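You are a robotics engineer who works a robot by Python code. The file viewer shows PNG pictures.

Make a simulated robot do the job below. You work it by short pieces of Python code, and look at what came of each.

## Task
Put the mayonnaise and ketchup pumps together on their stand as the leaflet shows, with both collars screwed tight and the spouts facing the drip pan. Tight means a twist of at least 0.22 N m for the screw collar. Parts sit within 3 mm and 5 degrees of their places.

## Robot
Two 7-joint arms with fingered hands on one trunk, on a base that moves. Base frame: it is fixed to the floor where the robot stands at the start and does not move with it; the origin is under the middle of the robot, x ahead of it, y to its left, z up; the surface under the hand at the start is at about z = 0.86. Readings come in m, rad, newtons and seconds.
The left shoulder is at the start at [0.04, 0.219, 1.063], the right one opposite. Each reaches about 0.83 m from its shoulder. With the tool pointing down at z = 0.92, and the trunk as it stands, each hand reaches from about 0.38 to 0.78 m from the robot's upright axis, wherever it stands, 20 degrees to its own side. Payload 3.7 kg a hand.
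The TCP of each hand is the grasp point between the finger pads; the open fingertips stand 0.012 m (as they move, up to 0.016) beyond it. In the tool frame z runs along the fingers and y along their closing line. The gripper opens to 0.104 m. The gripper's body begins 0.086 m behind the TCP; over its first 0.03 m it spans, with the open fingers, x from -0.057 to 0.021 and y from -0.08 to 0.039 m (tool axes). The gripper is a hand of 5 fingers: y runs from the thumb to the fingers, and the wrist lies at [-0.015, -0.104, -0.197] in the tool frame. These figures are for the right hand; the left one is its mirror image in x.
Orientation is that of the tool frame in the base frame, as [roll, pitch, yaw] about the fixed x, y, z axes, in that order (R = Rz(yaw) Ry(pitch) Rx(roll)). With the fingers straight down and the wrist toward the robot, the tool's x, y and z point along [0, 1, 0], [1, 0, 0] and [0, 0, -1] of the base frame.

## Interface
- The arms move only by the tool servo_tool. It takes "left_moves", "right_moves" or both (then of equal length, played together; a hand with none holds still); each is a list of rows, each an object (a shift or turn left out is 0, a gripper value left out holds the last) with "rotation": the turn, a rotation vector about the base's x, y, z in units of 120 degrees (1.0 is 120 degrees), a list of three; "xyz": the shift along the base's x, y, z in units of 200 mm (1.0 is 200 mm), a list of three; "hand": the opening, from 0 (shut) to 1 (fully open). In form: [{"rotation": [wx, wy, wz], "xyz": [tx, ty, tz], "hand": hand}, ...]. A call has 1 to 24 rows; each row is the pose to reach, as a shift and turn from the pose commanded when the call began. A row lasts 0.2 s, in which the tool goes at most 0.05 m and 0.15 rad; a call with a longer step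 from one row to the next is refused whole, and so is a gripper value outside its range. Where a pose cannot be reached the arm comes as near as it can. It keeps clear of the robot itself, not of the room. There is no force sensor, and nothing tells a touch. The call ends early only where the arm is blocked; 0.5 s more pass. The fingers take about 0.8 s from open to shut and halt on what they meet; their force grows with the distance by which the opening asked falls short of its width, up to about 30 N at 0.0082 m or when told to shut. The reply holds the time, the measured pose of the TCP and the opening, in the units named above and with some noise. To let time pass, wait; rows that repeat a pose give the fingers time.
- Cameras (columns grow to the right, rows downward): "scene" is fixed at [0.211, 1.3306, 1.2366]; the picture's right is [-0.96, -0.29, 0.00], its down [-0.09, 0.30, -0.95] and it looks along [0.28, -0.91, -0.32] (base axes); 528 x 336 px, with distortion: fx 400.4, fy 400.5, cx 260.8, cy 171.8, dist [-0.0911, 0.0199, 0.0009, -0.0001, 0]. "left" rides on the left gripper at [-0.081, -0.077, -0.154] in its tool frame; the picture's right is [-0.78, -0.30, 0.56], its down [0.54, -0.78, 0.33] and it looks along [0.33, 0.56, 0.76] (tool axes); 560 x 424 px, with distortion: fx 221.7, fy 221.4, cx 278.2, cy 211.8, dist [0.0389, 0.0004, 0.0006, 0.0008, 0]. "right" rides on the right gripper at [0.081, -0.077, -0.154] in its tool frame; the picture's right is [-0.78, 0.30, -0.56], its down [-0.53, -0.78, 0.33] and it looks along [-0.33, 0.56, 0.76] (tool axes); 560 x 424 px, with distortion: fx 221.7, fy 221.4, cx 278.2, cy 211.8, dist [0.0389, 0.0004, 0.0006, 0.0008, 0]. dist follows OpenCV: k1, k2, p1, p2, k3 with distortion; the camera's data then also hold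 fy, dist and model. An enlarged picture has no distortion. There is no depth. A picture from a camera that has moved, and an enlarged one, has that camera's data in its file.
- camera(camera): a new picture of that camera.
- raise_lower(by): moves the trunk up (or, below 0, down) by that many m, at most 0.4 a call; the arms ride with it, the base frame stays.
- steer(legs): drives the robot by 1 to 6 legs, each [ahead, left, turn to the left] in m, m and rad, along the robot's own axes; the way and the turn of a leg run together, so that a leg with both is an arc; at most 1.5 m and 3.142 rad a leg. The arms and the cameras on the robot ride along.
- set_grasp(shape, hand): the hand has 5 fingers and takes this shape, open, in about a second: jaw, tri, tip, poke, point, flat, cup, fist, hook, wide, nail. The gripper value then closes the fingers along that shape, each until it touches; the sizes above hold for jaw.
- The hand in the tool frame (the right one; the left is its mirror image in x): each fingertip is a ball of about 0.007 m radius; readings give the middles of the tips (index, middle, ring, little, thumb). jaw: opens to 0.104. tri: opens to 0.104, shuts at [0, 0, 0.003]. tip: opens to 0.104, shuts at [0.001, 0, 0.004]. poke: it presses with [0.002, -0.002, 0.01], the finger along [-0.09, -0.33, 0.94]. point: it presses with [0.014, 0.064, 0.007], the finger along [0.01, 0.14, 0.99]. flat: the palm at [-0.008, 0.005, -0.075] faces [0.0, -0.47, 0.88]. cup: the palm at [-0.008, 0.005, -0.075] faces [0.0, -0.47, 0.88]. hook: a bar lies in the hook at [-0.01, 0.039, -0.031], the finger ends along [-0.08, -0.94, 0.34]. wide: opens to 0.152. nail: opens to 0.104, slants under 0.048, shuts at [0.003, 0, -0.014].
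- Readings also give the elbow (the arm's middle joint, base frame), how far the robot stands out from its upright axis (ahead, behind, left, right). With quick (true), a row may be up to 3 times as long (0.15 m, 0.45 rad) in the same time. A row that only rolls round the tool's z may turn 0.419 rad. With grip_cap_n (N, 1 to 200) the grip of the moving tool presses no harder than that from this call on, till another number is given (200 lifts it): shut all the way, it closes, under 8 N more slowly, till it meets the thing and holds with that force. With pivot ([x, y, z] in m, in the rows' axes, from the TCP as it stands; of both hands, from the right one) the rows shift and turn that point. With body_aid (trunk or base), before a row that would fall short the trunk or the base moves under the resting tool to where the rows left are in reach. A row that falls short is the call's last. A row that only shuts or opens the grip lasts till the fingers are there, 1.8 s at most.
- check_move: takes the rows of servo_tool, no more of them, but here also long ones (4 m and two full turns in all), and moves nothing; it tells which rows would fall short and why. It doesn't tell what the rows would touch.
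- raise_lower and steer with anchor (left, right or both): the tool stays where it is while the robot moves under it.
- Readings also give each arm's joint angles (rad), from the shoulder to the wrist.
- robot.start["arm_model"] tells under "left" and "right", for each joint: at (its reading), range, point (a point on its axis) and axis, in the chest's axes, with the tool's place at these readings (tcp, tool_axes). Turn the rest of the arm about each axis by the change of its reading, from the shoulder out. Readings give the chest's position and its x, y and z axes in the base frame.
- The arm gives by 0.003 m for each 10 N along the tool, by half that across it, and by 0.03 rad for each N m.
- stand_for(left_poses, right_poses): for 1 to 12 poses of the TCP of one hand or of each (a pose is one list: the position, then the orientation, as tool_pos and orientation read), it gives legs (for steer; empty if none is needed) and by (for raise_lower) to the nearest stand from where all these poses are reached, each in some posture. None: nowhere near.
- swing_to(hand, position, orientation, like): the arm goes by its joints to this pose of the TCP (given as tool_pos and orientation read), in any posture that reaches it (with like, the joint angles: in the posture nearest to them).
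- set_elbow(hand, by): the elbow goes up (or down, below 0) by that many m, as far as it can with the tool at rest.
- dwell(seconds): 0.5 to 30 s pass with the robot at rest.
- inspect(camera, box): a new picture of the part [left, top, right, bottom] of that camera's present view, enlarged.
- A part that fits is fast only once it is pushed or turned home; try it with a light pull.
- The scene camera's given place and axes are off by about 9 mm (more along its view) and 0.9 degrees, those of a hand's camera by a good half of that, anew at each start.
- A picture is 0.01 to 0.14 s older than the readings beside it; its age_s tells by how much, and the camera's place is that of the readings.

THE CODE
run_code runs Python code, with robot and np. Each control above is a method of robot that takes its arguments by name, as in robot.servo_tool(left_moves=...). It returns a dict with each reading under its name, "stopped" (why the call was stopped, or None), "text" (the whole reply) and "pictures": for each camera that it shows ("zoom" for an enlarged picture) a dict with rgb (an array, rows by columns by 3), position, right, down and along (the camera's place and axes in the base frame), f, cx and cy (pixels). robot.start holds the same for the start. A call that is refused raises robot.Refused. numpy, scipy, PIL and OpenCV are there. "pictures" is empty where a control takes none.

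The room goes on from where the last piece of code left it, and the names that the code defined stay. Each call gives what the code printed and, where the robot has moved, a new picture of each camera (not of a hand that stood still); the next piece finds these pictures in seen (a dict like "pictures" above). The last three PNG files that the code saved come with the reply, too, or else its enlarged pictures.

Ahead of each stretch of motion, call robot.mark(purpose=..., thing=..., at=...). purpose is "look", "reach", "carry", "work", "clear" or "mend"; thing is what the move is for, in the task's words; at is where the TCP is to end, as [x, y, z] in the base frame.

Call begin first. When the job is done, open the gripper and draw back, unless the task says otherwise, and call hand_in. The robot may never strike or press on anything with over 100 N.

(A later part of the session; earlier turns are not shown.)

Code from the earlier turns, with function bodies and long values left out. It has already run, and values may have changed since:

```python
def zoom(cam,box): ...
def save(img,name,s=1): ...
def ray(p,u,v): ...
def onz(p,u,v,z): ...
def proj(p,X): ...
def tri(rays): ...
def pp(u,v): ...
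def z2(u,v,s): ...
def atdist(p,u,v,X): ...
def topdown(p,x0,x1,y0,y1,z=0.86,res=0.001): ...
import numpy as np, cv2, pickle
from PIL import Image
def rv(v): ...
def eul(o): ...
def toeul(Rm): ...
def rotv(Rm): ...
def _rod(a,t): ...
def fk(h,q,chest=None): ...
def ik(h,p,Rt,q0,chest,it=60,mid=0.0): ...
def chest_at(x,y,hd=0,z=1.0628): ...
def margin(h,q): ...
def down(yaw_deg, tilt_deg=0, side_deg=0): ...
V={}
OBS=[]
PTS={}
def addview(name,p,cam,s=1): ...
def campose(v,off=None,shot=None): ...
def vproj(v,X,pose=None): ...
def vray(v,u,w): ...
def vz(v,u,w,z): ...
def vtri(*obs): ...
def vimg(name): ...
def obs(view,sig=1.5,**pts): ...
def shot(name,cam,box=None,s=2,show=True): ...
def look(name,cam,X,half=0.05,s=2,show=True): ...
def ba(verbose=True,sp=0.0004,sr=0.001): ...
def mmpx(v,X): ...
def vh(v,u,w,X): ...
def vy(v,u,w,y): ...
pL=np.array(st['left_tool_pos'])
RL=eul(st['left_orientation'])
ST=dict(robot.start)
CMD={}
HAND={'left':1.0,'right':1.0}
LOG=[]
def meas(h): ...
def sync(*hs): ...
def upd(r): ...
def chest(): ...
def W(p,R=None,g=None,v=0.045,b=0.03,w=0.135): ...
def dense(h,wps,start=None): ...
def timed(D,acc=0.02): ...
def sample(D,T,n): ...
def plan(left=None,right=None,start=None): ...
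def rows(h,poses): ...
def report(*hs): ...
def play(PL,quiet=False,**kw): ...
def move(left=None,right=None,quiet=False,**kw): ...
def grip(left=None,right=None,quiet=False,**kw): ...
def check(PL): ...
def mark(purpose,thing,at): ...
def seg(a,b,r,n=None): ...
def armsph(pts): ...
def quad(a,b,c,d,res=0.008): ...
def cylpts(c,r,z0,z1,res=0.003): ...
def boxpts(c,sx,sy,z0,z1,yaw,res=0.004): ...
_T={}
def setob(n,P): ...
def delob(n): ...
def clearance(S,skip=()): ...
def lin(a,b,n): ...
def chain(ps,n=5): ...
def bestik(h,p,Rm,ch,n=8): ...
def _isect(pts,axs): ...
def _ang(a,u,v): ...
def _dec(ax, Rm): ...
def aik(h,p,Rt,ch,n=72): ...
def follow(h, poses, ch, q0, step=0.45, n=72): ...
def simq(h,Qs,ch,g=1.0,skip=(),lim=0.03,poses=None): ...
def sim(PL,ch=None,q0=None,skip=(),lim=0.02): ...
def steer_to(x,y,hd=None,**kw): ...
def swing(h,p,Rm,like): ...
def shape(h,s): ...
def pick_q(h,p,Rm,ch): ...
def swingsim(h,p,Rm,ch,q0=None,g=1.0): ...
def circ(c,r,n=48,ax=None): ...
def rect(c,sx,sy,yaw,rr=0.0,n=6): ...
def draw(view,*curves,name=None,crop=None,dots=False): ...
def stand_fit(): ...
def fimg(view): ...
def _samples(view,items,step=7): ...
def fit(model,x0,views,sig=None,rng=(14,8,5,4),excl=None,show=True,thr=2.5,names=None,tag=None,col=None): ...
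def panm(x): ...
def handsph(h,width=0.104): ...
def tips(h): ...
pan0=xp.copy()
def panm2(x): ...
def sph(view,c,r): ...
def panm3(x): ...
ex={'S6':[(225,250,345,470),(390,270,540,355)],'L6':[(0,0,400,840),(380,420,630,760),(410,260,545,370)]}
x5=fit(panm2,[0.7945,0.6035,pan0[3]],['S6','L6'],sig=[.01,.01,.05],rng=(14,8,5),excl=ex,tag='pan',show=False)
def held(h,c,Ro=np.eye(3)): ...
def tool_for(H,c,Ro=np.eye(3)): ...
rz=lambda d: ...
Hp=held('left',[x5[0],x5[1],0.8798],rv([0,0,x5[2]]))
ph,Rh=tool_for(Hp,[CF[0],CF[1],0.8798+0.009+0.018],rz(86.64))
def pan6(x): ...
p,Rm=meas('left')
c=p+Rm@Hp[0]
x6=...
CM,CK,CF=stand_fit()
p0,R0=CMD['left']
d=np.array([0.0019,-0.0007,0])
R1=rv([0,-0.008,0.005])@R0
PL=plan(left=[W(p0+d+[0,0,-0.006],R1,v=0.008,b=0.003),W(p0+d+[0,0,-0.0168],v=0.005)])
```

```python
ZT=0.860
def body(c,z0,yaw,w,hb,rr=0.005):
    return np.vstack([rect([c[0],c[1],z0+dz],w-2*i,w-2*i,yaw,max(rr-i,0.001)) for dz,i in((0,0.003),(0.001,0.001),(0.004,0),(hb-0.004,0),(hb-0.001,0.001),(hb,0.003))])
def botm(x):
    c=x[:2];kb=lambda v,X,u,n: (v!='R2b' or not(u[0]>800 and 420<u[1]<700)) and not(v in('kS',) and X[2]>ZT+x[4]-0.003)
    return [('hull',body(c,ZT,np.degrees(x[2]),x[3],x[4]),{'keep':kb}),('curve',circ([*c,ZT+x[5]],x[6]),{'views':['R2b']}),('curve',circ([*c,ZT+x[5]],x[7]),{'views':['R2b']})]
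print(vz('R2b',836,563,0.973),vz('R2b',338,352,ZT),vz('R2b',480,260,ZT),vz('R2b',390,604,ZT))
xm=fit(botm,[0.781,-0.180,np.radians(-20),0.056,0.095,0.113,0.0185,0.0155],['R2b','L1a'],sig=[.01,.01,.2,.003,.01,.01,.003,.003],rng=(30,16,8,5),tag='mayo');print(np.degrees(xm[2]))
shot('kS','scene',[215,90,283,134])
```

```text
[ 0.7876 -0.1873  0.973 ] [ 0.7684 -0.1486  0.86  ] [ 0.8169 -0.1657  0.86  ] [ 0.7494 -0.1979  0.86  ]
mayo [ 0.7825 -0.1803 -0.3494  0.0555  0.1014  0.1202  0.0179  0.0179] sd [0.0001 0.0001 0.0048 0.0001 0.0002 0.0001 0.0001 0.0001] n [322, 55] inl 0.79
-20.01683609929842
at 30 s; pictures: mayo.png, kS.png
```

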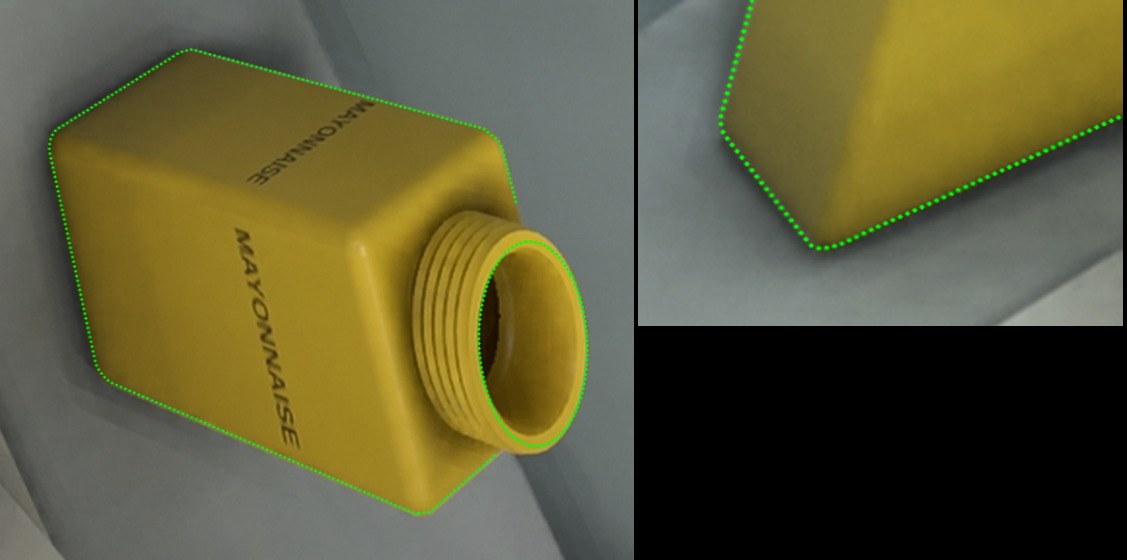

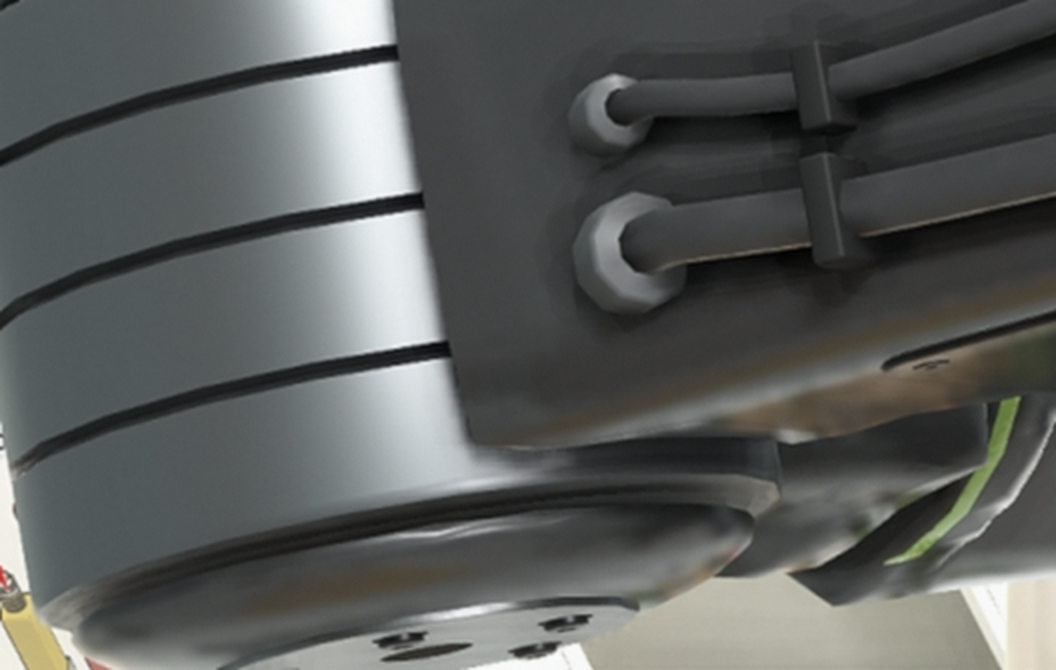

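```python
def ketm(x):
    c=x[:2]
    kb=lambda v,X,u,n: (X[2]>0.925 and X[2]<0.96) or X[2]<0.863 and u[0]>250 and u[0]<285
    return [('hull',body(c,ZT,np.degrees(x[2]),0.0555,0.1014),{'keep':kb}),('hull',np.vstack([circ([*c,ZT+0.120],0.0195),circ([*c,ZT+0.10],0.0195)]),{'keep':lambda v,X,u,n:X[2]>0.966})]
print(vz('dlS',270,505,ZT),vz('dlS',260,312,0.98))
xk=fit(ketm,[0.775,-0.32,np.radians(-25)],['dlS'],sig=[.02,.05,.3],rng=(14,10,6,4),tag='ket');print(np.degrees(xk[2]))
obs('dlS',d2tl=(266,110));obs('R1b',d2bl=(528,308));obs('dlS',d2bl=(556,607))
draw('dlS',*[m[1] for m in ketm(xk)],dots=True)
print(vtri(('dlS',266,110),('R1b',949,57)));print(vz('R1b',528,308,0.864))
p=seen['right'] if 'right' in seen else None
print(vz('dlS',523,62,1.122),vz('dlS',737,505,0.864))
```

```text
[ 0.7846 -0.3914  0.86  ] [ 0.7894 -0.3895  0.98  ]
ket [ 0.7878 -0.3848 -0.2289] sd [0.001  0.0028 0.051 ] n [36] inl 0.81
-13.117191911346875
(array([ 0.6833, -0.0907,  1.1231]), [0.00011711295669415166, 0.00011711295669421522])
[ 0.5339 -0.0816  0.864 ]
[ 0.6659 -0.5488  1.122 ] [ 0.5024 -0.4584  0.864 ]
at 30 s; pictures: ket.png, dlS.png
```

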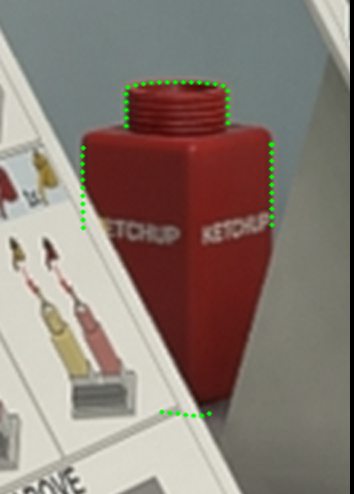

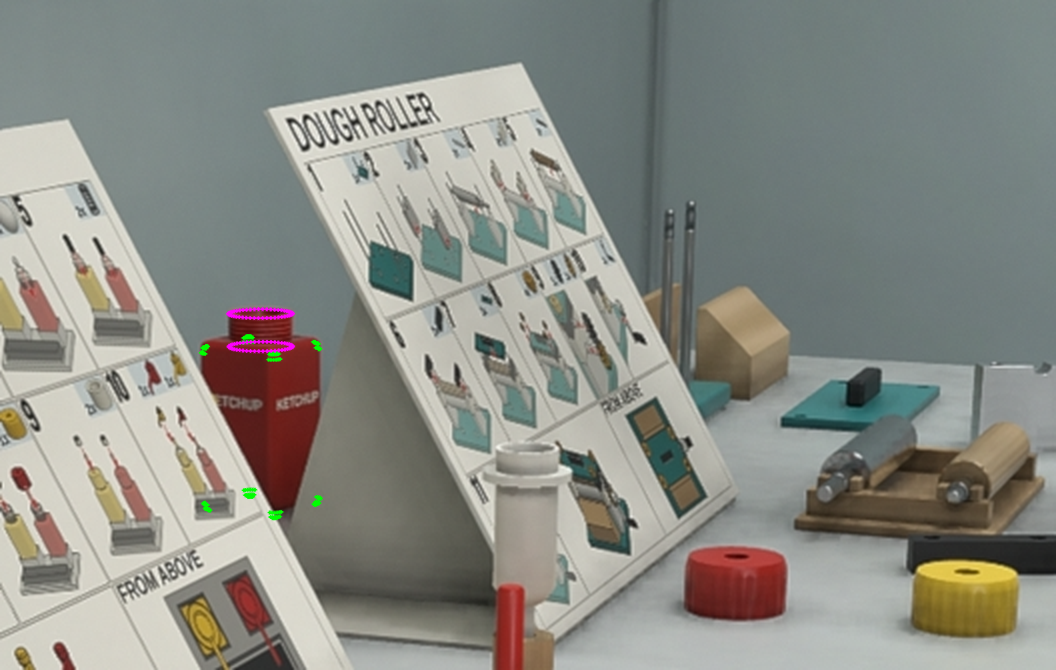

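```python
shot('mS','scene',[200,45,400,200],s=2.5)
def drawsph(view,S_,name=None):
    im=np.ascontiguousarray(vimg(view));c,Rc=campose(V[view])
    m=np.zeros(im.shape[:2],np.uint8)
    for s in S_:
        cv2.fillPoly(m,[np.round(vproj(view,sph(view,s[:3],s[3]))).astype(np.int32)],255)
    cs,_=cv2.findContours(m,cv2.RETR_LIST,cv2.CHAIN_APPROX_NONE);cv2.drawContours(im,cs,-1,(255,0,255),1)
    Image.fromarray(im).save((name or view)+'.png')
def robotsph(h):
    p,Rm=meas(h);q=np.array(ST[h+'_joint angles']);pf,Rf,pts,_=fk(h,q,chest());Hs=handsph(h,ST[h+'_width']);Hs[:,:3]=Hs[:,:3]@Rm.T+p
    return np.vstack([Hs,armsph(pts)])
drawsph('mS',robotsph('left'))
addview('S6full',seen['scene'],'scene',2.5) if False else None
l=[x for x in LOG if abs(x['time']-24)<0.6][-1];print(l['time'])
Hs=handsph('left',l['left_width']);Hs[:,:3]=Hs[:,:3]@eul(l['left_orientation']).T+np.array(l['left_tool_pos']);drawsph('S6',Hs)
Hs=handsph('left',0.104);Hs[:,:3]=Hs[:,:3]@RL.T+pL;drawsph('h1',Hs)
```

```text
23.6
at 30 s; pictures: mS.png, S6.png, h1.png
```

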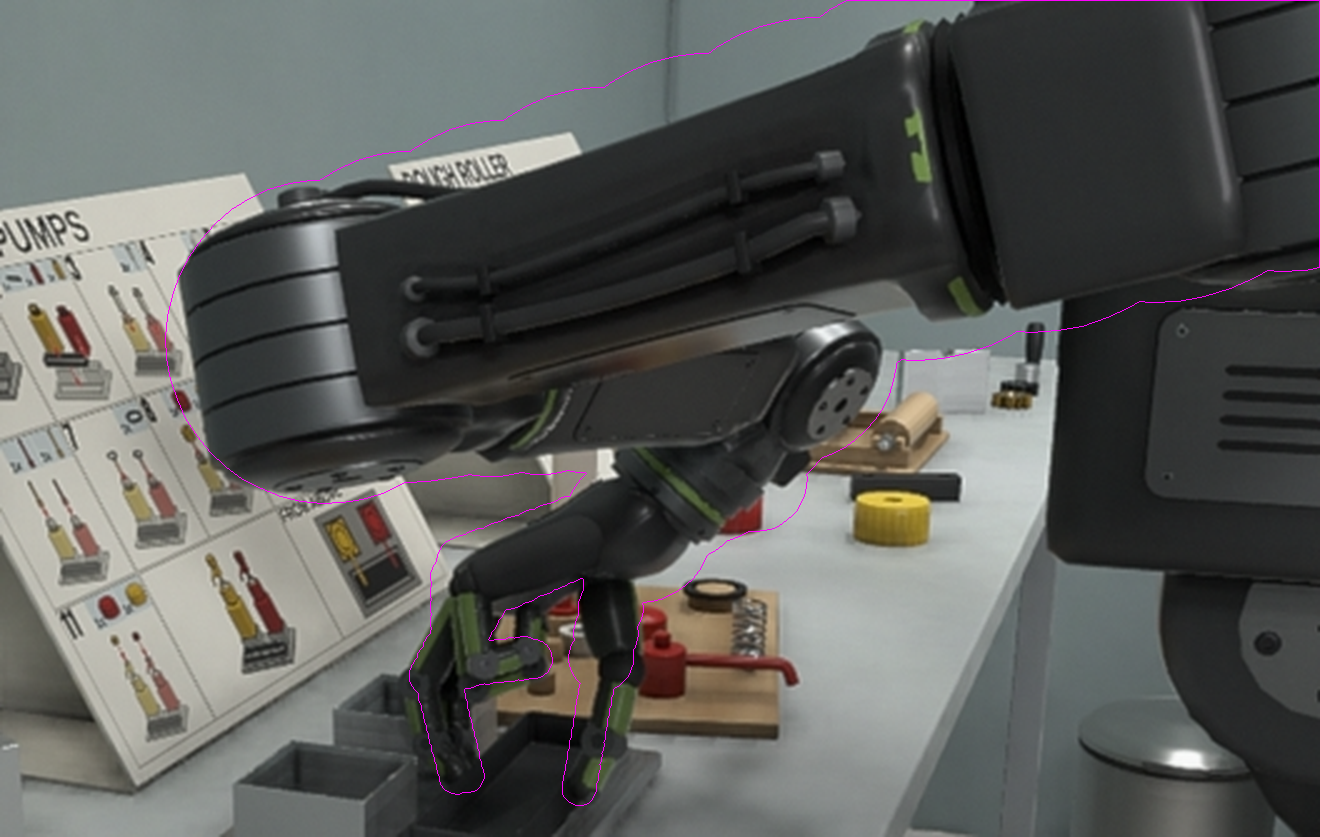

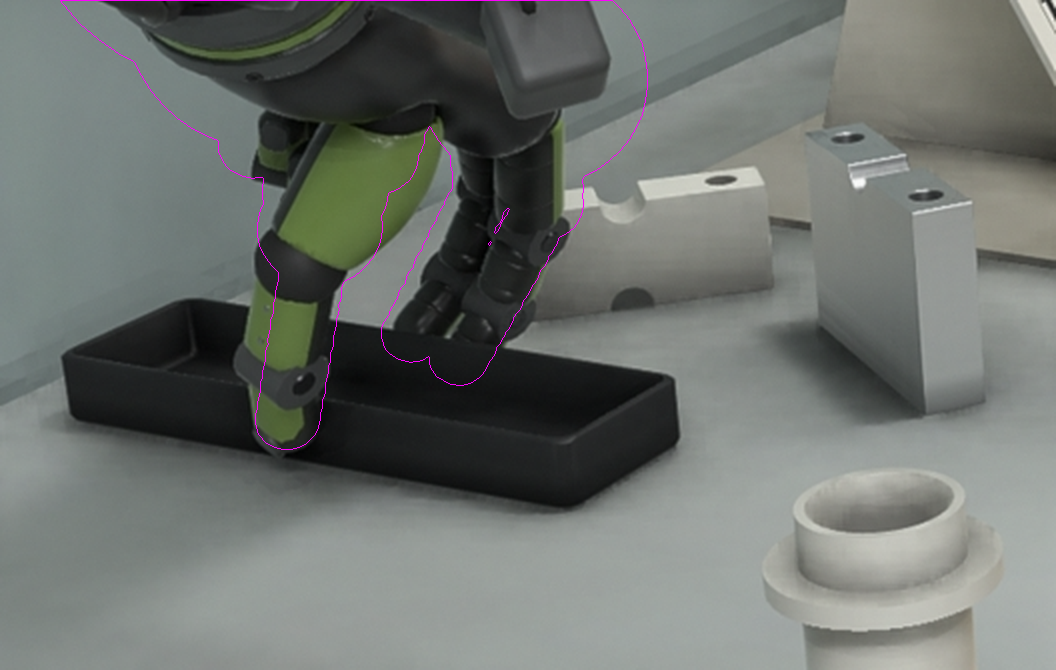

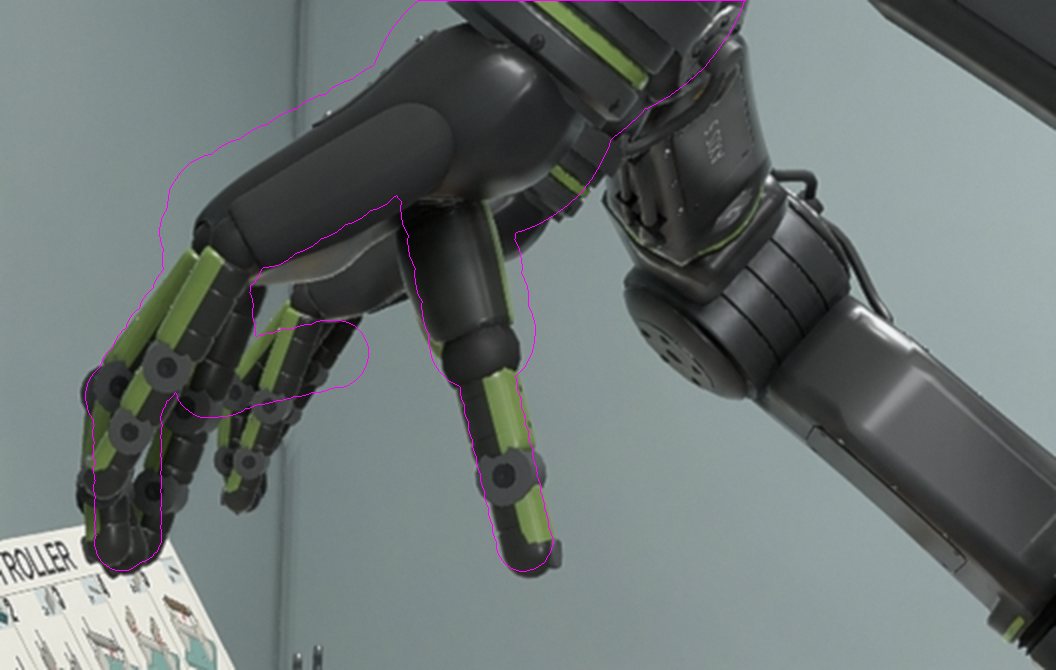

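```python
_hs=handsph
def handsph(h,width=0.104):
    S_=_hs(h,width);t=width/2+0.007;e=0.012*(1-width/0.104);sg=-1 if h=='left' else 1
    ex=[[sg*0.009,t+e+0.001,-0.014,0.009],[0,-t-e+0.003,-0.018,0.01]]
    if ST[h+'_shape'] not in('tip','nail'): ex.append([-sg*0.008,t+e+0.001,-0.015,0.009])
    return np.vstack([S_,ex])
dx=np.array([-0.0235,-0.4275,0])
A0=np.array([0.534,-0.0816,0.862]);A1=np.array([0.6833,-0.0907,1.1231]);B0=np.array([0.722,-0.089,0.862]);B1=np.array([0.655,-0.089,1.05])
setob('leaf2',np.vstack([quad(A0,A0+dx,A1+dx,A1,0.006),quad(B0+[-0.015,0,0],B0+dx+[-0.015,0,0],B1+dx,B1,0.006)]))
print('wall',vz('R2b',520,42,ZT),vz('R2b',888,835,ZT),vz('R2b',548,36,ZT+0.004),vz('L2b',0,280,ZT),vz('L2b',435,2,ZT))
wx=lambda y:0.858+0.059*(y+0.14)
setob('wall',quad([wx(-0.7),-0.7,0.86],[wx(0.9),0.9,0.86],[wx(0.9),0.9,1.5],[wx(-0.7),-0.7,1.5],0.01))
BM=np.array([0.7825,-0.1803]);BK=np.array([0.79,-0.40])
def handclear(h,p,Rm,wd):
    Hs=handsph(h,wd);Hs[:,:3]=Hs[:,:3]@Rm.T+p;c=clearance(Hs);return c['leaf2'],c['wall'],c['leaf1']
for h,B in (('left',BM),('right',BM),('left',BK),('right',BK)):
    out=[]
    for hd in (-110,-20,70):
        for tl in (0,5,10,15,20):
            for sd in (-20,-15,-10,-5,0,5,10,15,20):
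                z=0.9614-0.008-0.028*np.sin(np.radians(tl))-0.008*abs(np.sin(np.radians(sd)))+0.004
                c=handclear(h,np.r_[B,z],down(hd,tl,sd),0.07);out.append((round(min(c),3),hd,tl,sd,np.round(c,3)))
    print(h,B)
    for hd in (-110,-20,70):
        for o in sorted([o for o in out if o[1]==hd],key=lambda o:-o[0])[:3]: print('  ',o)
```

```text
wall [ 0.8601 -0.1387  0.86  ] [ 0.8458 -0.3557  0.86  ] [ 0.8663 -0.1412  0.864 ] [0.9048 0.6281 0.86  ] [0.895 0.469 0.86 ]
left [ 0.7825 -0.1803]
   (0.016, -110, 0, 10, array([0.016, 0.02 , 0.058]))
   (0.014, -110, 0, 15, array([0.014, 0.035, 0.045]))
   (0.014, -110, 0, 20, array([0.014, 0.04 , 0.034]))
   (0.006, -20, 10, 5, array([0.007, 0.006, 0.128]))
   (0.006, -20, 10, 10, array([0.007, 0.006, 0.141]))
   (0.006, -20, 15, 20, array([0.011, 0.006, 0.17 ]))
   (0.006, 70, 0, -5, array([0.008, 0.006, 0.133]))
   (0.006, 70, 15, -10, array([0.009, 0.006, 0.119]))
   (0.005, 70, 5, 20, array([0.08 , 0.005, 0.14 ]))
right [ 0.7825 -0.1803]
   (0.008, -110, 5, 20, array([0.013, 0.008, 0.038]))
   (0.008, -110, 10, 20, array([0.008, 0.013, 0.055]))
   (0.007, -110, 10, -5, array([0.046, 0.007, 0.1  ]))
   (0.004, -20, 15, 15, array([0.005, 0.004, 0.116]))
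   (0.003, -20, 5, -20, array([0.004, 0.003, 0.03 ]))
   (0.003, -20, 5, -15, array([0.003, 0.004, 0.035]))
   (-0.002, 70, 10, 5, array([ 0.001, -0.002,  0.129]))
   (-0.003, 70, 5, 5, array([-0.003, -0.   ,  0.132]))
   (-0.003, 70, 15, 5, array([ 0.005, -0.003,  0.126]))
left [ 0.79 -0.4 ]
   (0.019, -110, 0, 20, array([0.02 , 0.019, 0.25 ]))
   (0.016, -110, 5, 15, array([0.019, 0.016, 0.274]))
   (0.016, -110, 5, 20, array([0.016, 0.021, 0.266]))
   (-0.005, -20, 0, -5, array([ 0.002, -0.005,  0.303]))
   (-0.006, -20, 0, 5, array([-0.003, -0.006,  0.337]))
   (-0.006, -20, 5, -5, array([ 0.019, -0.006,  0.308]))
   (0.005, 70, 10, -15, array([0.008, 0.005, 0.341]))
   (0.003, 70, 15, 5, array([0.072, 0.003, 0.343]))
   (0.002, 70, 0, 10, array([0.071, 0.002, 0.356]))
right [ 0.79 -0.4 ]
   (0.01, -110, 15, 0, array([0.061, 0.01 , 0.318]))
   (0.009, -110, 0, 5, array([0.064, 0.009, 0.26 ]))
   (0.006, -110, 20, 0, array([0.059, 0.006, 0.335]))
   (-0.006, -20, 0, -10, array([-0.   , -0.006,  0.256]))
   (-0.006, -20, 0, 0, array([-0.005, -0.006,  0.279]))
   (-0.006, -20, 5, 10, array([-0.002, -0.006,  0.31 ]))
   (-0.006, 70, 15, -10, array([-0.005, -0.006,  0.34 ]))
   (-0.007, 70, 0, -5, array([-0.005, -0.007,  0.349]))
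   (-0.007, 70, 10, -5, array([-0.002, -0.007,  0.343]))
at 30 s; pictures: none, as the robot has not moved
```

```python
p0,R0=CMD['left'];HAND['left']=0.42
trav=np.array([0.64,0.62,1.22])
PL=plan(left=[W(p0+[0,0,-0.0005],g=0.55,b=0),W(p0+[0,0,0.05],v=0.02),W([0.50,0.48,1.06],down(-35,0,12),g=0.62,b=0.06),W(trav,down(-100,0,8))])
PL['left']=PL['left'][:1]+[(p0,R0,0.55)]+PL['left'][1:]
sim(PL);check(PL);print([round(x[2],2) for x in PL['left'][:5]],[round(x[0][2],4) for x in PL['left'][:5]])
```

```text
left 19 rows margin 0.22 q [ 1.68  0.58 -1.01  1.18  1.95 -1.74 -1.  ] {('hand', 'mcup'): (0.007, 1), ('hand', 'kcup'): (-0.001, 0)}
  arm-arm 0.138 at 4
19 rows: every row is in reach
[np.float64(0.53), 0.55, np.float64(0.55), np.float64(0.55), np.float64(0.55)] [np.float64(0.8892), np.float64(0.8896), np.float64(0.9066), np.float64(0.9262), np.float64(0.944)]
at 30 s; pictures: scene
```

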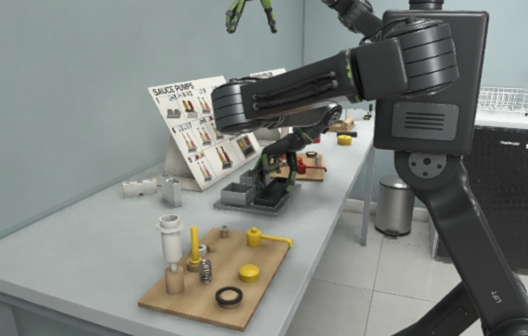

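```python
def release(h,g,wps,other=None,**kw):
    p0,R0=CMD[h];HAND[h]=g;o='left' if h=='right' else 'right'
    PL=plan(**{h:wps,**({o:other} if other else {})})
    PL[h]=[(p0,R0,g)]+PL[h]
    if other: PL[o]=[(*CMD[o],HAND[o])]+PL[o]
    return PL
PL=release('left',0.55,[W(p0+[0,0,0.05],v=0.02),W([0.50,0.48,1.06],down(-35,0,12),g=0.62,b=0.06),W(trav,down(-100,0,8))])
mark('clear','drip pan',trav)
play(PL)
look('S9','scene',CF,0.11);look('L9','left',CF+[0.04,0,0],0.14);look('R9','right',CF+[0.04,0,0],0.14)
```

```text
left p [0.6395 0.6209 1.2203] err mm [-0.5  0.9  0.3] mrad [-3.2  2.2  0. ] w 0.0641 q [ 1.8   0.61 -1.23  1.18  2.1  -1.64 -1.03] elb [0.42  0.854 1.277]
at 34 s; pictures: scene, left, S9.png, L9.png, R9.png
```

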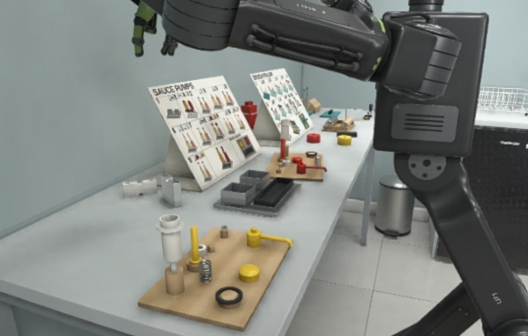

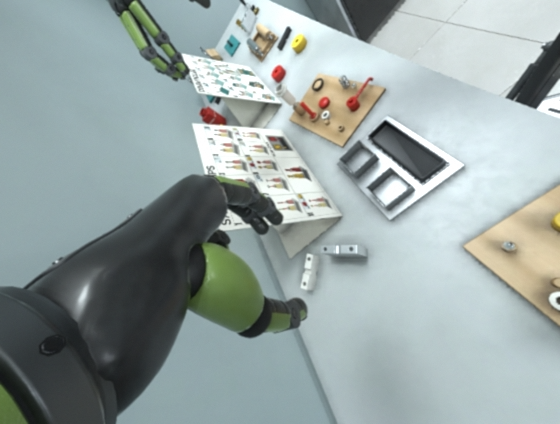

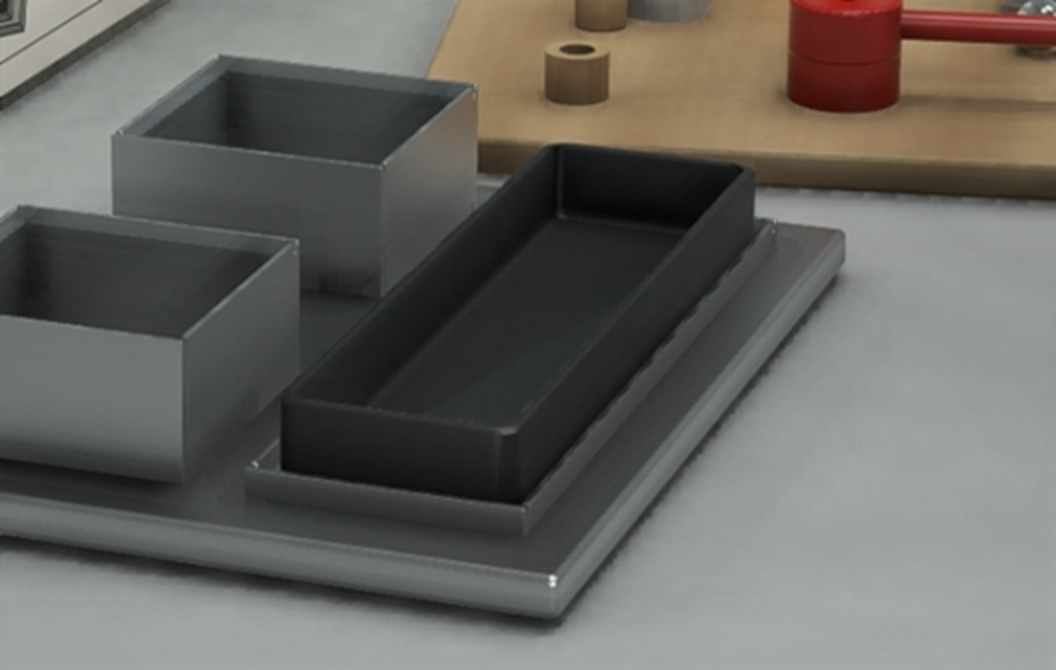

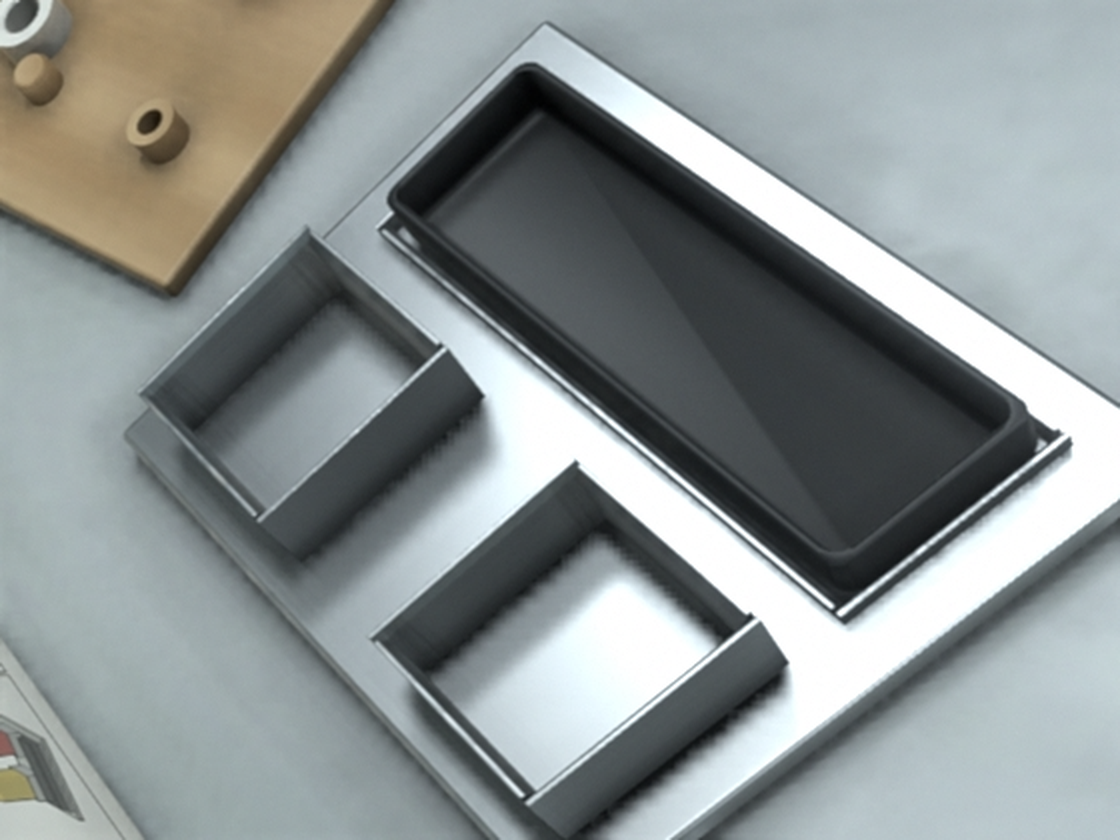

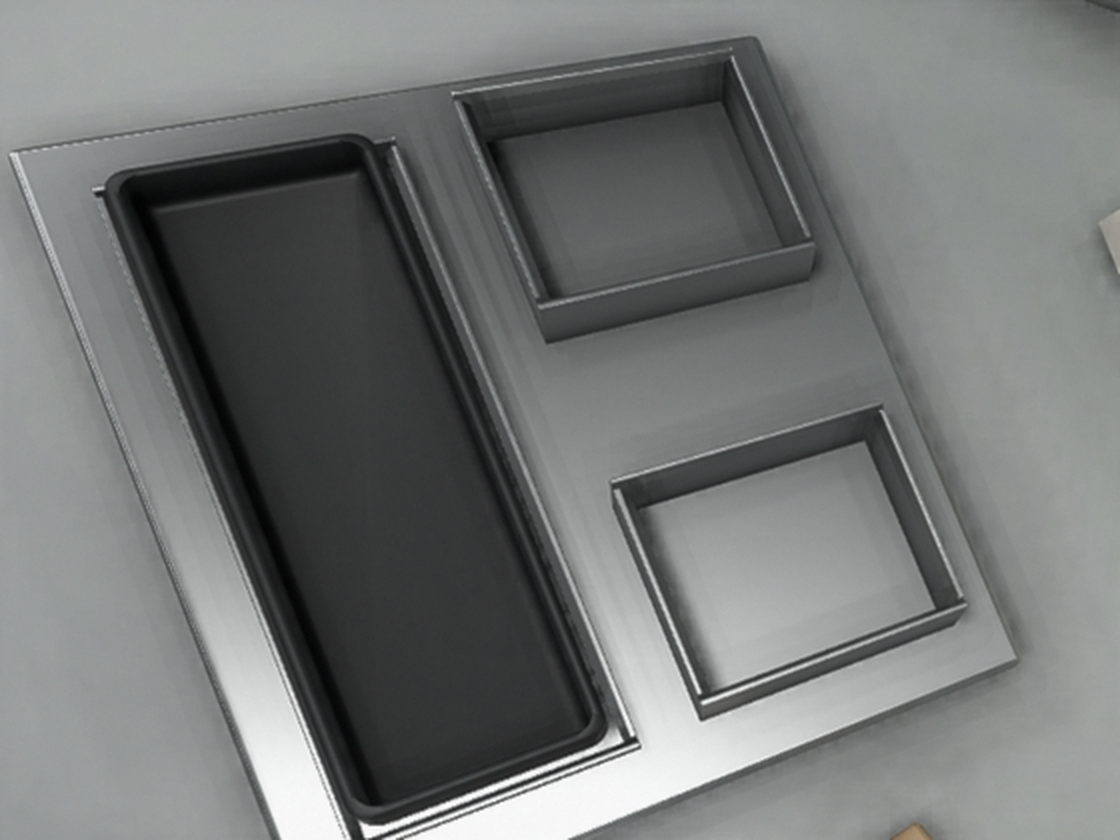

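```python
obs('L9',kFR=(308,226),kBR=(137,393),kBL=(257,523),kFL=(446,347),mFR=(578,461),mBR=(369,638),mBL=(527,804),mFL=(756,616),fBR=(376,229),fBL=(842,619),fFL=(1072,439),sFR=(546,23),sBR=(124,434),rhole=(149,122),rb1=(173,289))
ba(verbose=True);CM,CK,CF=stand_fit()
x7=fit(pan6,np.r_[CF[:2],0.8865,0,0,0],['S9','L9','R9'],sig=[.003,.003,.003,.03,.03,.02],rng=(10,7,5,4),tag='pan',thr=1.5,show=False);print((x7[:3]-CF)*1000,np.degrees(x7[3:]))
shot('L9k','left',[175,45,290,135]);shot('kS','scene',[215,90,303,146])
```

```text
scene [ 8.4  5.4  5.8 10.3 -1.7 -0.4] +- [1.4 1.7 1.5 0.8 1.2 1.1]
left [ 0.4 -4.3  2.1 -1.7  4.  -4. ] +- [1.2 0.6 1.2 1.1 0.9 1.2]
right [  1.3   2.5   4.2 -12.    1.2   4.9] +- [1.3 0.9 1.5 1.4 1.6 1.3]
  outlier cL fBL [-3.2  3.5]
  outlier cL fFR [-1.5 -4.4]
  outlier R1a faTL [ 4.6 -1.2]
  outlier R2a mBL [-6.7 -1.1]
  outlier R2c kFR [ 0.9 -6.1]
  outlier L9 rb1 [-6.  -3.3]
rms px 1.7553847871766695 n 281 shot noise [0.32 0.25 0.2  0.81 0.5  0.67]
mayo cup [0.5223 0.4773 0.8995] ket cup [0.5157 0.3655 0.8996] frame [0.445  0.4256 0.8747] yaw -3.3784411215168806 dist 0.11199707360645801
pan [ 0.4456  0.4256  0.8881 -0.0089 -0.0049  0.0027] sd [0.     0.0001 0.0001 0.0011 0.0044 0.0005] n [173, 181, 260] inl 0.70
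[ 0.6146 -0.0165 13.3529] [-0.5097 -0.2825  0.1556]
at 34 s; pictures: L9k.png, kS.png
```

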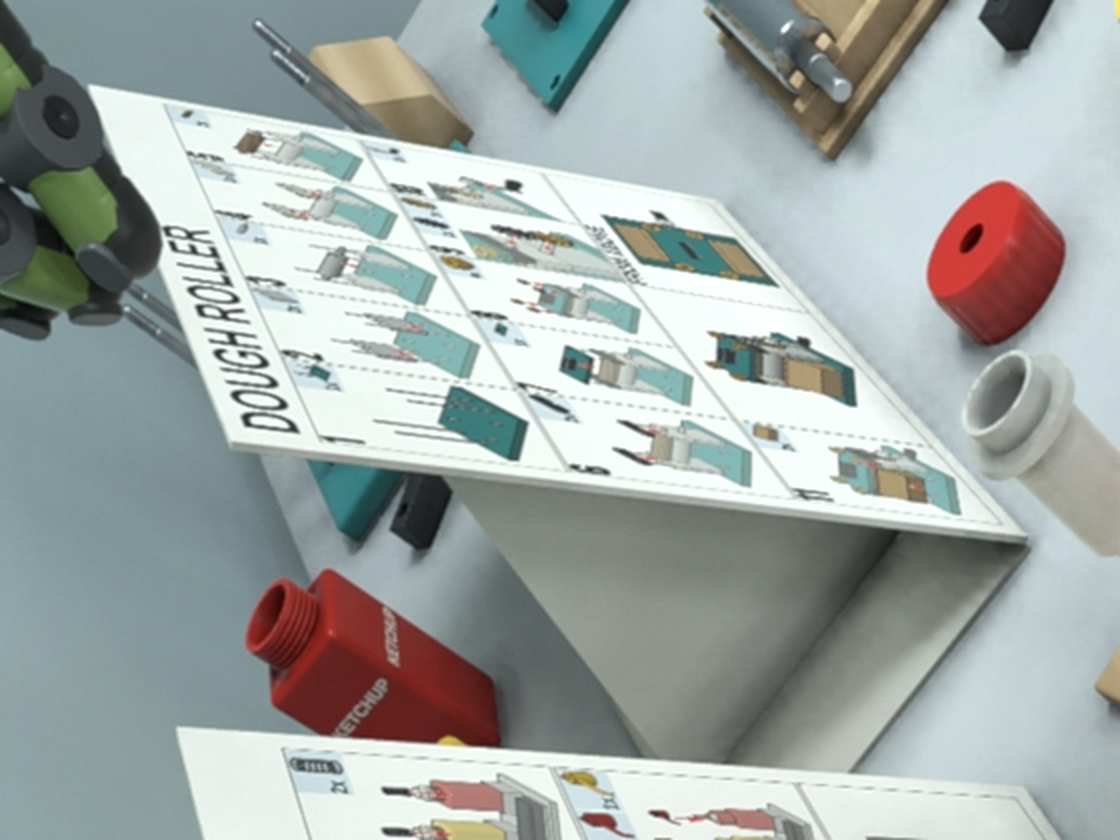

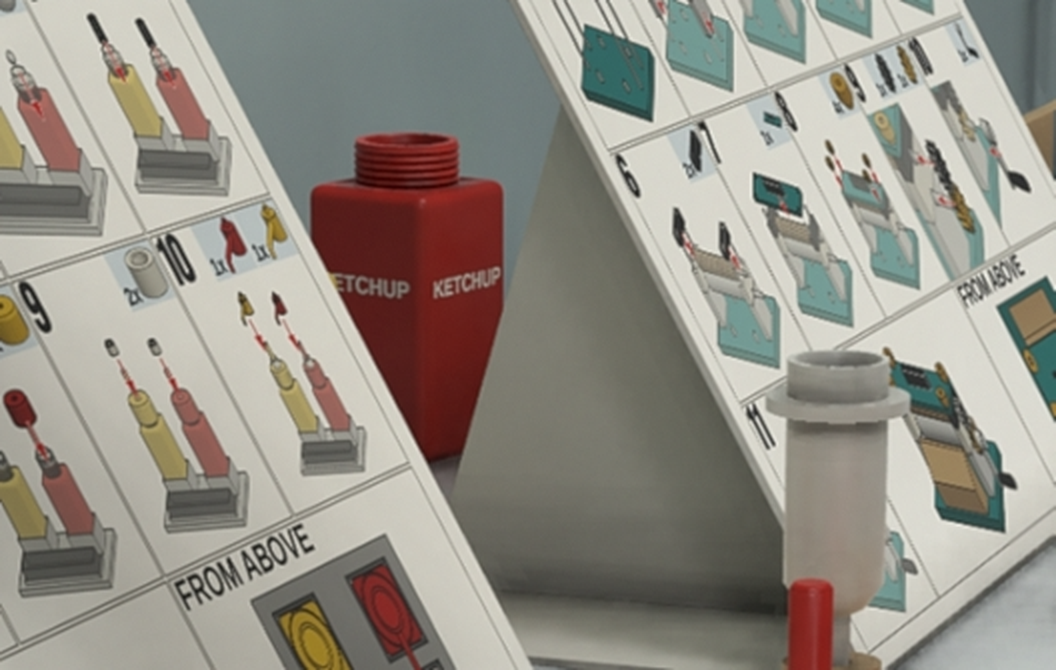

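```python
obs('L9k',kneck=(270,617),d2tl=(231,443),d2tr=(89,85),rcol=(971,238),rcyl=(998,392),d2br=(718,198));obs('kS',kneck=(407,141),rcyl=(838,358));obs('dlS',d2tr=(523,62),d2br=(736,496))
OBS[:]=[o for o in OBS if o[1]!='d2bl']
ba(verbose=True)
for k in('kneck','d2tl','d2tr','d2br','rcol'): print(k,PTS[k])
def ketm(x):
    c=x[:2]
    kb=lambda v,X,u,n: ((X[2]>0.935 and X[2]<0.957) or X[2]<0.864 and u[0]>430 and u[0]<455) if v=='kS' else (u[1]<725 and not (u[0]<320 and u[1]<665))
    return [('hull',body(c,x[3],np.degrees(x[2]),0.0555,0.1014),{'keep':kb}),('hull',np.vstack([circ([*c,x[3]+0.120],0.019),circ([*c,x[3]+0.10],0.019)]),{'keep':lambda v,X,u,n:X[2]>0.968})]
xk=fit(ketm,[*PTS['kneck'][:2],np.radians(-20),0.861],['kS','L9k'],sig=[.02,.02,.3,0.002],rng=(10,6,4),tag='ket');print(np.degrees(xk[2]))
```

```text
scene [ 8.2  5.2  5.9 10.3 -1.6 -0.7] +- [1.3 1.7 1.5 0.8 1.2 1. ]
left [ 0.3 -4.5  2.1 -1.9  4.  -4. ] +- [1.1 0.6 1.2 1.1 0.9 1.1]
right [  1.4   2.5   4.2 -12.1   1.1   5. ] +- [1.3 0.9 1.5 1.4 1.6 1.3]
  outlier cL fBL [-3.2  3.5]
  outlier cL fFR [-1.5 -4.4]
  outlier R1a faTL [ 4.6 -1.3]
  outlier R2a mBL [-6.7 -1.1]
  outlier R2c kFR [ 0.9 -6.1]
  outlier dlS d2br [ 4.  -2.9]
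  outlier L9 rb1 [-5.9 -3.6]
rms px 1.7697819152016006 n 289 shot noise [0.32 0.29 0.2  0.75 0.51 0.65]
kneck [ 0.7919 -0.3972  0.9791]
d2tl [ 0.6831 -0.0908  1.1241]
d2tr [ 0.6577 -0.5123  1.1243]
d2br [ 0.5081 -0.5016  0.864 ]
rcol [ 0.4603 -0.2119  0.8885]
ket [ 0.7935 -0.402  -0.3022  0.8588] sd [0.0005 0.0015 0.0229 0.0004] n [42, 68] inl 0.73
-17.313701641945368
at 34 s; pictures: ket.png
```

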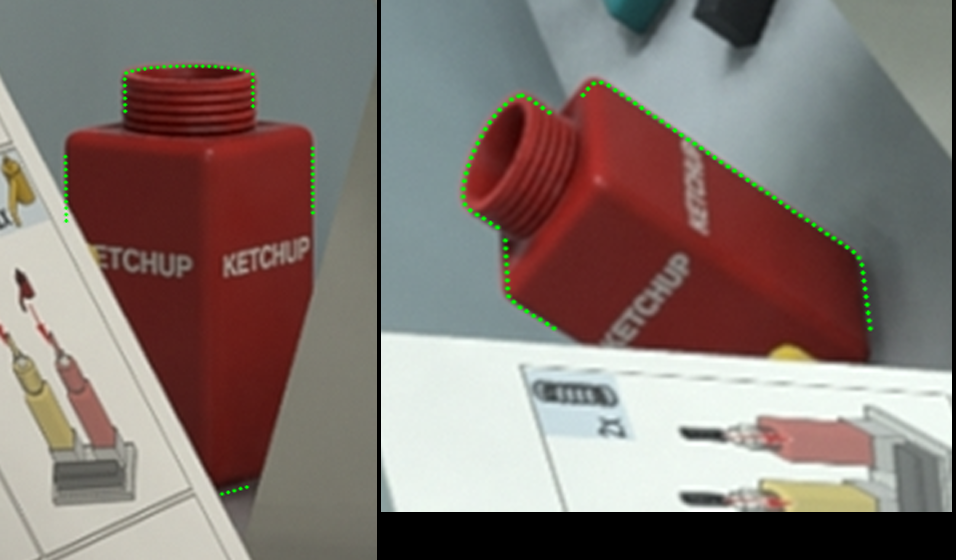

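```python
delob('wall');BK=np.array([0.792,-0.398])
def clearance(S_,skip=()):
    o={n:float((T.query(S_[:,:3])[0]-S_[:,3]).min()) for n,T in _T.items() if n not in skip}
    o['wall']=float(((0.8685+0.059*S_[:,1]-S_[:,0])*0.998-S_[:,3]).min());return o
dx=PTS['d2tr']-PTS['d2tl'];A1=PTS['d2tl']+[0.002,0,-0.001];A0=np.array([0.535,-0.082,0.862]);B1=np.array([0.652,-0.095,1.06]);B0=np.array([0.705,-0.095,0.862])
setob('leaf2',np.vstack([quad(A0,A0+dx,A1+dx,A1,0.006),quad(B0,B0+dx,B1+dx,B1,0.006)]))
print('support',vy('kS',562,105,-0.09),vy('kS',456,500,-0.09),vy('L9k',445,476,-0.09),vy('L9k',655,760,-0.09))
def hc(h,p,Rm,wd):
    Hs=handsph(h,wd);Hs[:,:3]=Hs[:,:3]@Rm.T+p
    a=(_T['leaf2'].query(Hs[:,:3])[0]-Hs[:,3]).min();b=((0.8685+0.059*Hs[:,1]-Hs[:,0])*0.998-Hs[:,3]).min()
    return a,b
sh_=ST['right_shape'];ST['right_shape']='tri'
for h,B in (('left',BM),('right',BK),('left',BK)):
    print(h,B);out=[]
    for hd in range(-180,180,10):
        for tl in (-5,0,5):
            for sd in range(-25,26,5):
                c=hc(h,np.r_[B,0.975],down(hd,tl,sd),0.055);out.append((round(min(c),3),hd,tl,sd,np.round(c,3)))
    for hd in range(-180,180,10):
        o=max([o for o in out if o[1]==hd],key=lambda o:o[0])
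        if o[0]>0.008: print('  neck',o)
    out=[]
    for hd in (-110,-20,70):
        for tl in (-10,-5,0,5,10):
            for sd in range(-30,31,5):
                z=0.9614-0.008-0.028*abs(np.sin(np.radians(tl)))-0.008*abs(np.sin(np.radians(sd)))+0.004
                c=hc(h,np.r_[B,z],down(hd,tl,sd),0.07);out.append((round(min(c),3),hd,tl,sd,np.round(c,3)))
    for hd in (-110,-20,70):
        for o in sorted([o for o in out if o[1]==hd],key=lambda o:-o[0])[:2]: print('  body',o)
ST['right_shape']=sh_
```

```text
support [ 0.6361 -0.09    1.0371] [ 0.6713 -0.09    0.9108] [ 0.6497 -0.09    1.0606] [ 0.6894 -0.09    0.9345]
left [ 0.7825 -0.1803]
  neck (np.float64(0.017), -140, 5, 25, array([0.05 , 0.017]))
  neck (np.float64(0.037), -130, 5, 25, array([0.045, 0.037]))
  neck (np.float64(0.042), -120, -5, 25, array([0.043, 0.042]))
  neck (np.float64(0.018), -110, -5, 15, array([0.018, 0.033]))
  neck (np.float64(0.01), -20, 5, -10, array([0.012, 0.01 ]))
  neck (np.float64(0.009), 20, 5, 10, array([0.012, 0.009]))
  neck (np.float64(0.012), 30, 5, 5, array([0.013, 0.012]))
  neck (np.float64(0.016), 40, 5, 5, array([0.019, 0.016]))
  neck (np.float64(0.016), 50, 0, 5, array([0.016, 0.021]))
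  neck (np.float64(0.012), 60, 0, 0, array([0.015, 0.012]))
  neck (np.float64(0.01), 100, 0, -20, array([0.01, 0.01]))
  neck (np.float64(0.012), 110, 0, -25, array([0.015, 0.012]))
  neck (np.float64(0.009), 120, 5, -25, array([0.029, 0.009]))
  body (np.float64(0.036), -110, -10, 20, array([0.036, 0.039]))
  body (np.float64(0.032), -110, -10, 25, array([0.032, 0.044]))
  body (np.float64(0.006), -20, 0, -30, array([0.006, 0.007]))
  body (np.float64(0.006), -20, 5, -20, array([0.007, 0.006]))
  body (np.float64(0.007), 70, 0, -5, array([0.007, 0.008]))
  body (np.float64(0.004), 70, 5, -5, array([0.012, 0.004]))
right [ 0.792 -0.398]
  neck (np.float64(0.01), -70, 0, 10, array([0.012, 0.01 ]))
  neck (np.float64(0.009), -60, 5, 10, array([0.014, 0.009]))
  neck (np.float64(0.013), 100, -5, -15, array([0.016, 0.013]))
  neck (np.float64(0.023), 110, -5, -25, array([0.029, 0.023]))
  neck (np.float64(0.021), 120, 5, -25, array([0.035, 0.021]))
  body (np.float64(0.008), -110, -5, 30, array([0.013, 0.008]))
  body (np.float64(0.007), -110, 10, 25, array([0.013, 0.007]))
  body (np.float64(-0.011), -20, 0, 5, array([-0.009, -0.011]))
  body (np.float64(-0.012), -20, 0, 0, array([-0.004, -0.012]))
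  body (np.float64(-0.001), 70, -10, -5, array([ 0.001, -0.001]))
  body (np.float64(-0.002), 70, -5, -5, array([-0.002, -0.002]))
left [ 0.792 -0.398]
  neck (np.float64(0.015), -130, 5, 25, array([0.04 , 0.015]))
  neck (np.float64(0.025), -120, 0, 25, array([0.027, 0.025]))
  neck (np.float64(0.017), -110, -5, 20, array([0.017, 0.018]))
  neck (np.float64(0.009), -100, -5, 10, array([0.01 , 0.009]))
  neck (np.float64(0.009), 60, 0, -10, array([0.009, 0.015]))
  neck (np.float64(0.009), 70, 5, -15, array([0.011, 0.009]))
  body (np.float64(0.02), -110, -10, 25, array([0.02 , 0.022]))
  body (np.float64(0.02), -110, -5, 25, array([0.02 , 0.023]))
  body (np.float64(-0.009), -20, -10, -25, array([-0.008, -0.009]))
  body (np.float64(-0.009), -20, 0, 10, array([-0.006, -0.009]))
  body (np.float64(0.004), 70, 10, -15, array([0.009, 0.004]))
  body (np.float64(0.003), 70, -5, -10, array([0.004, 0.003]))
at 34 s; pictures: none, as the robot has not moved
```

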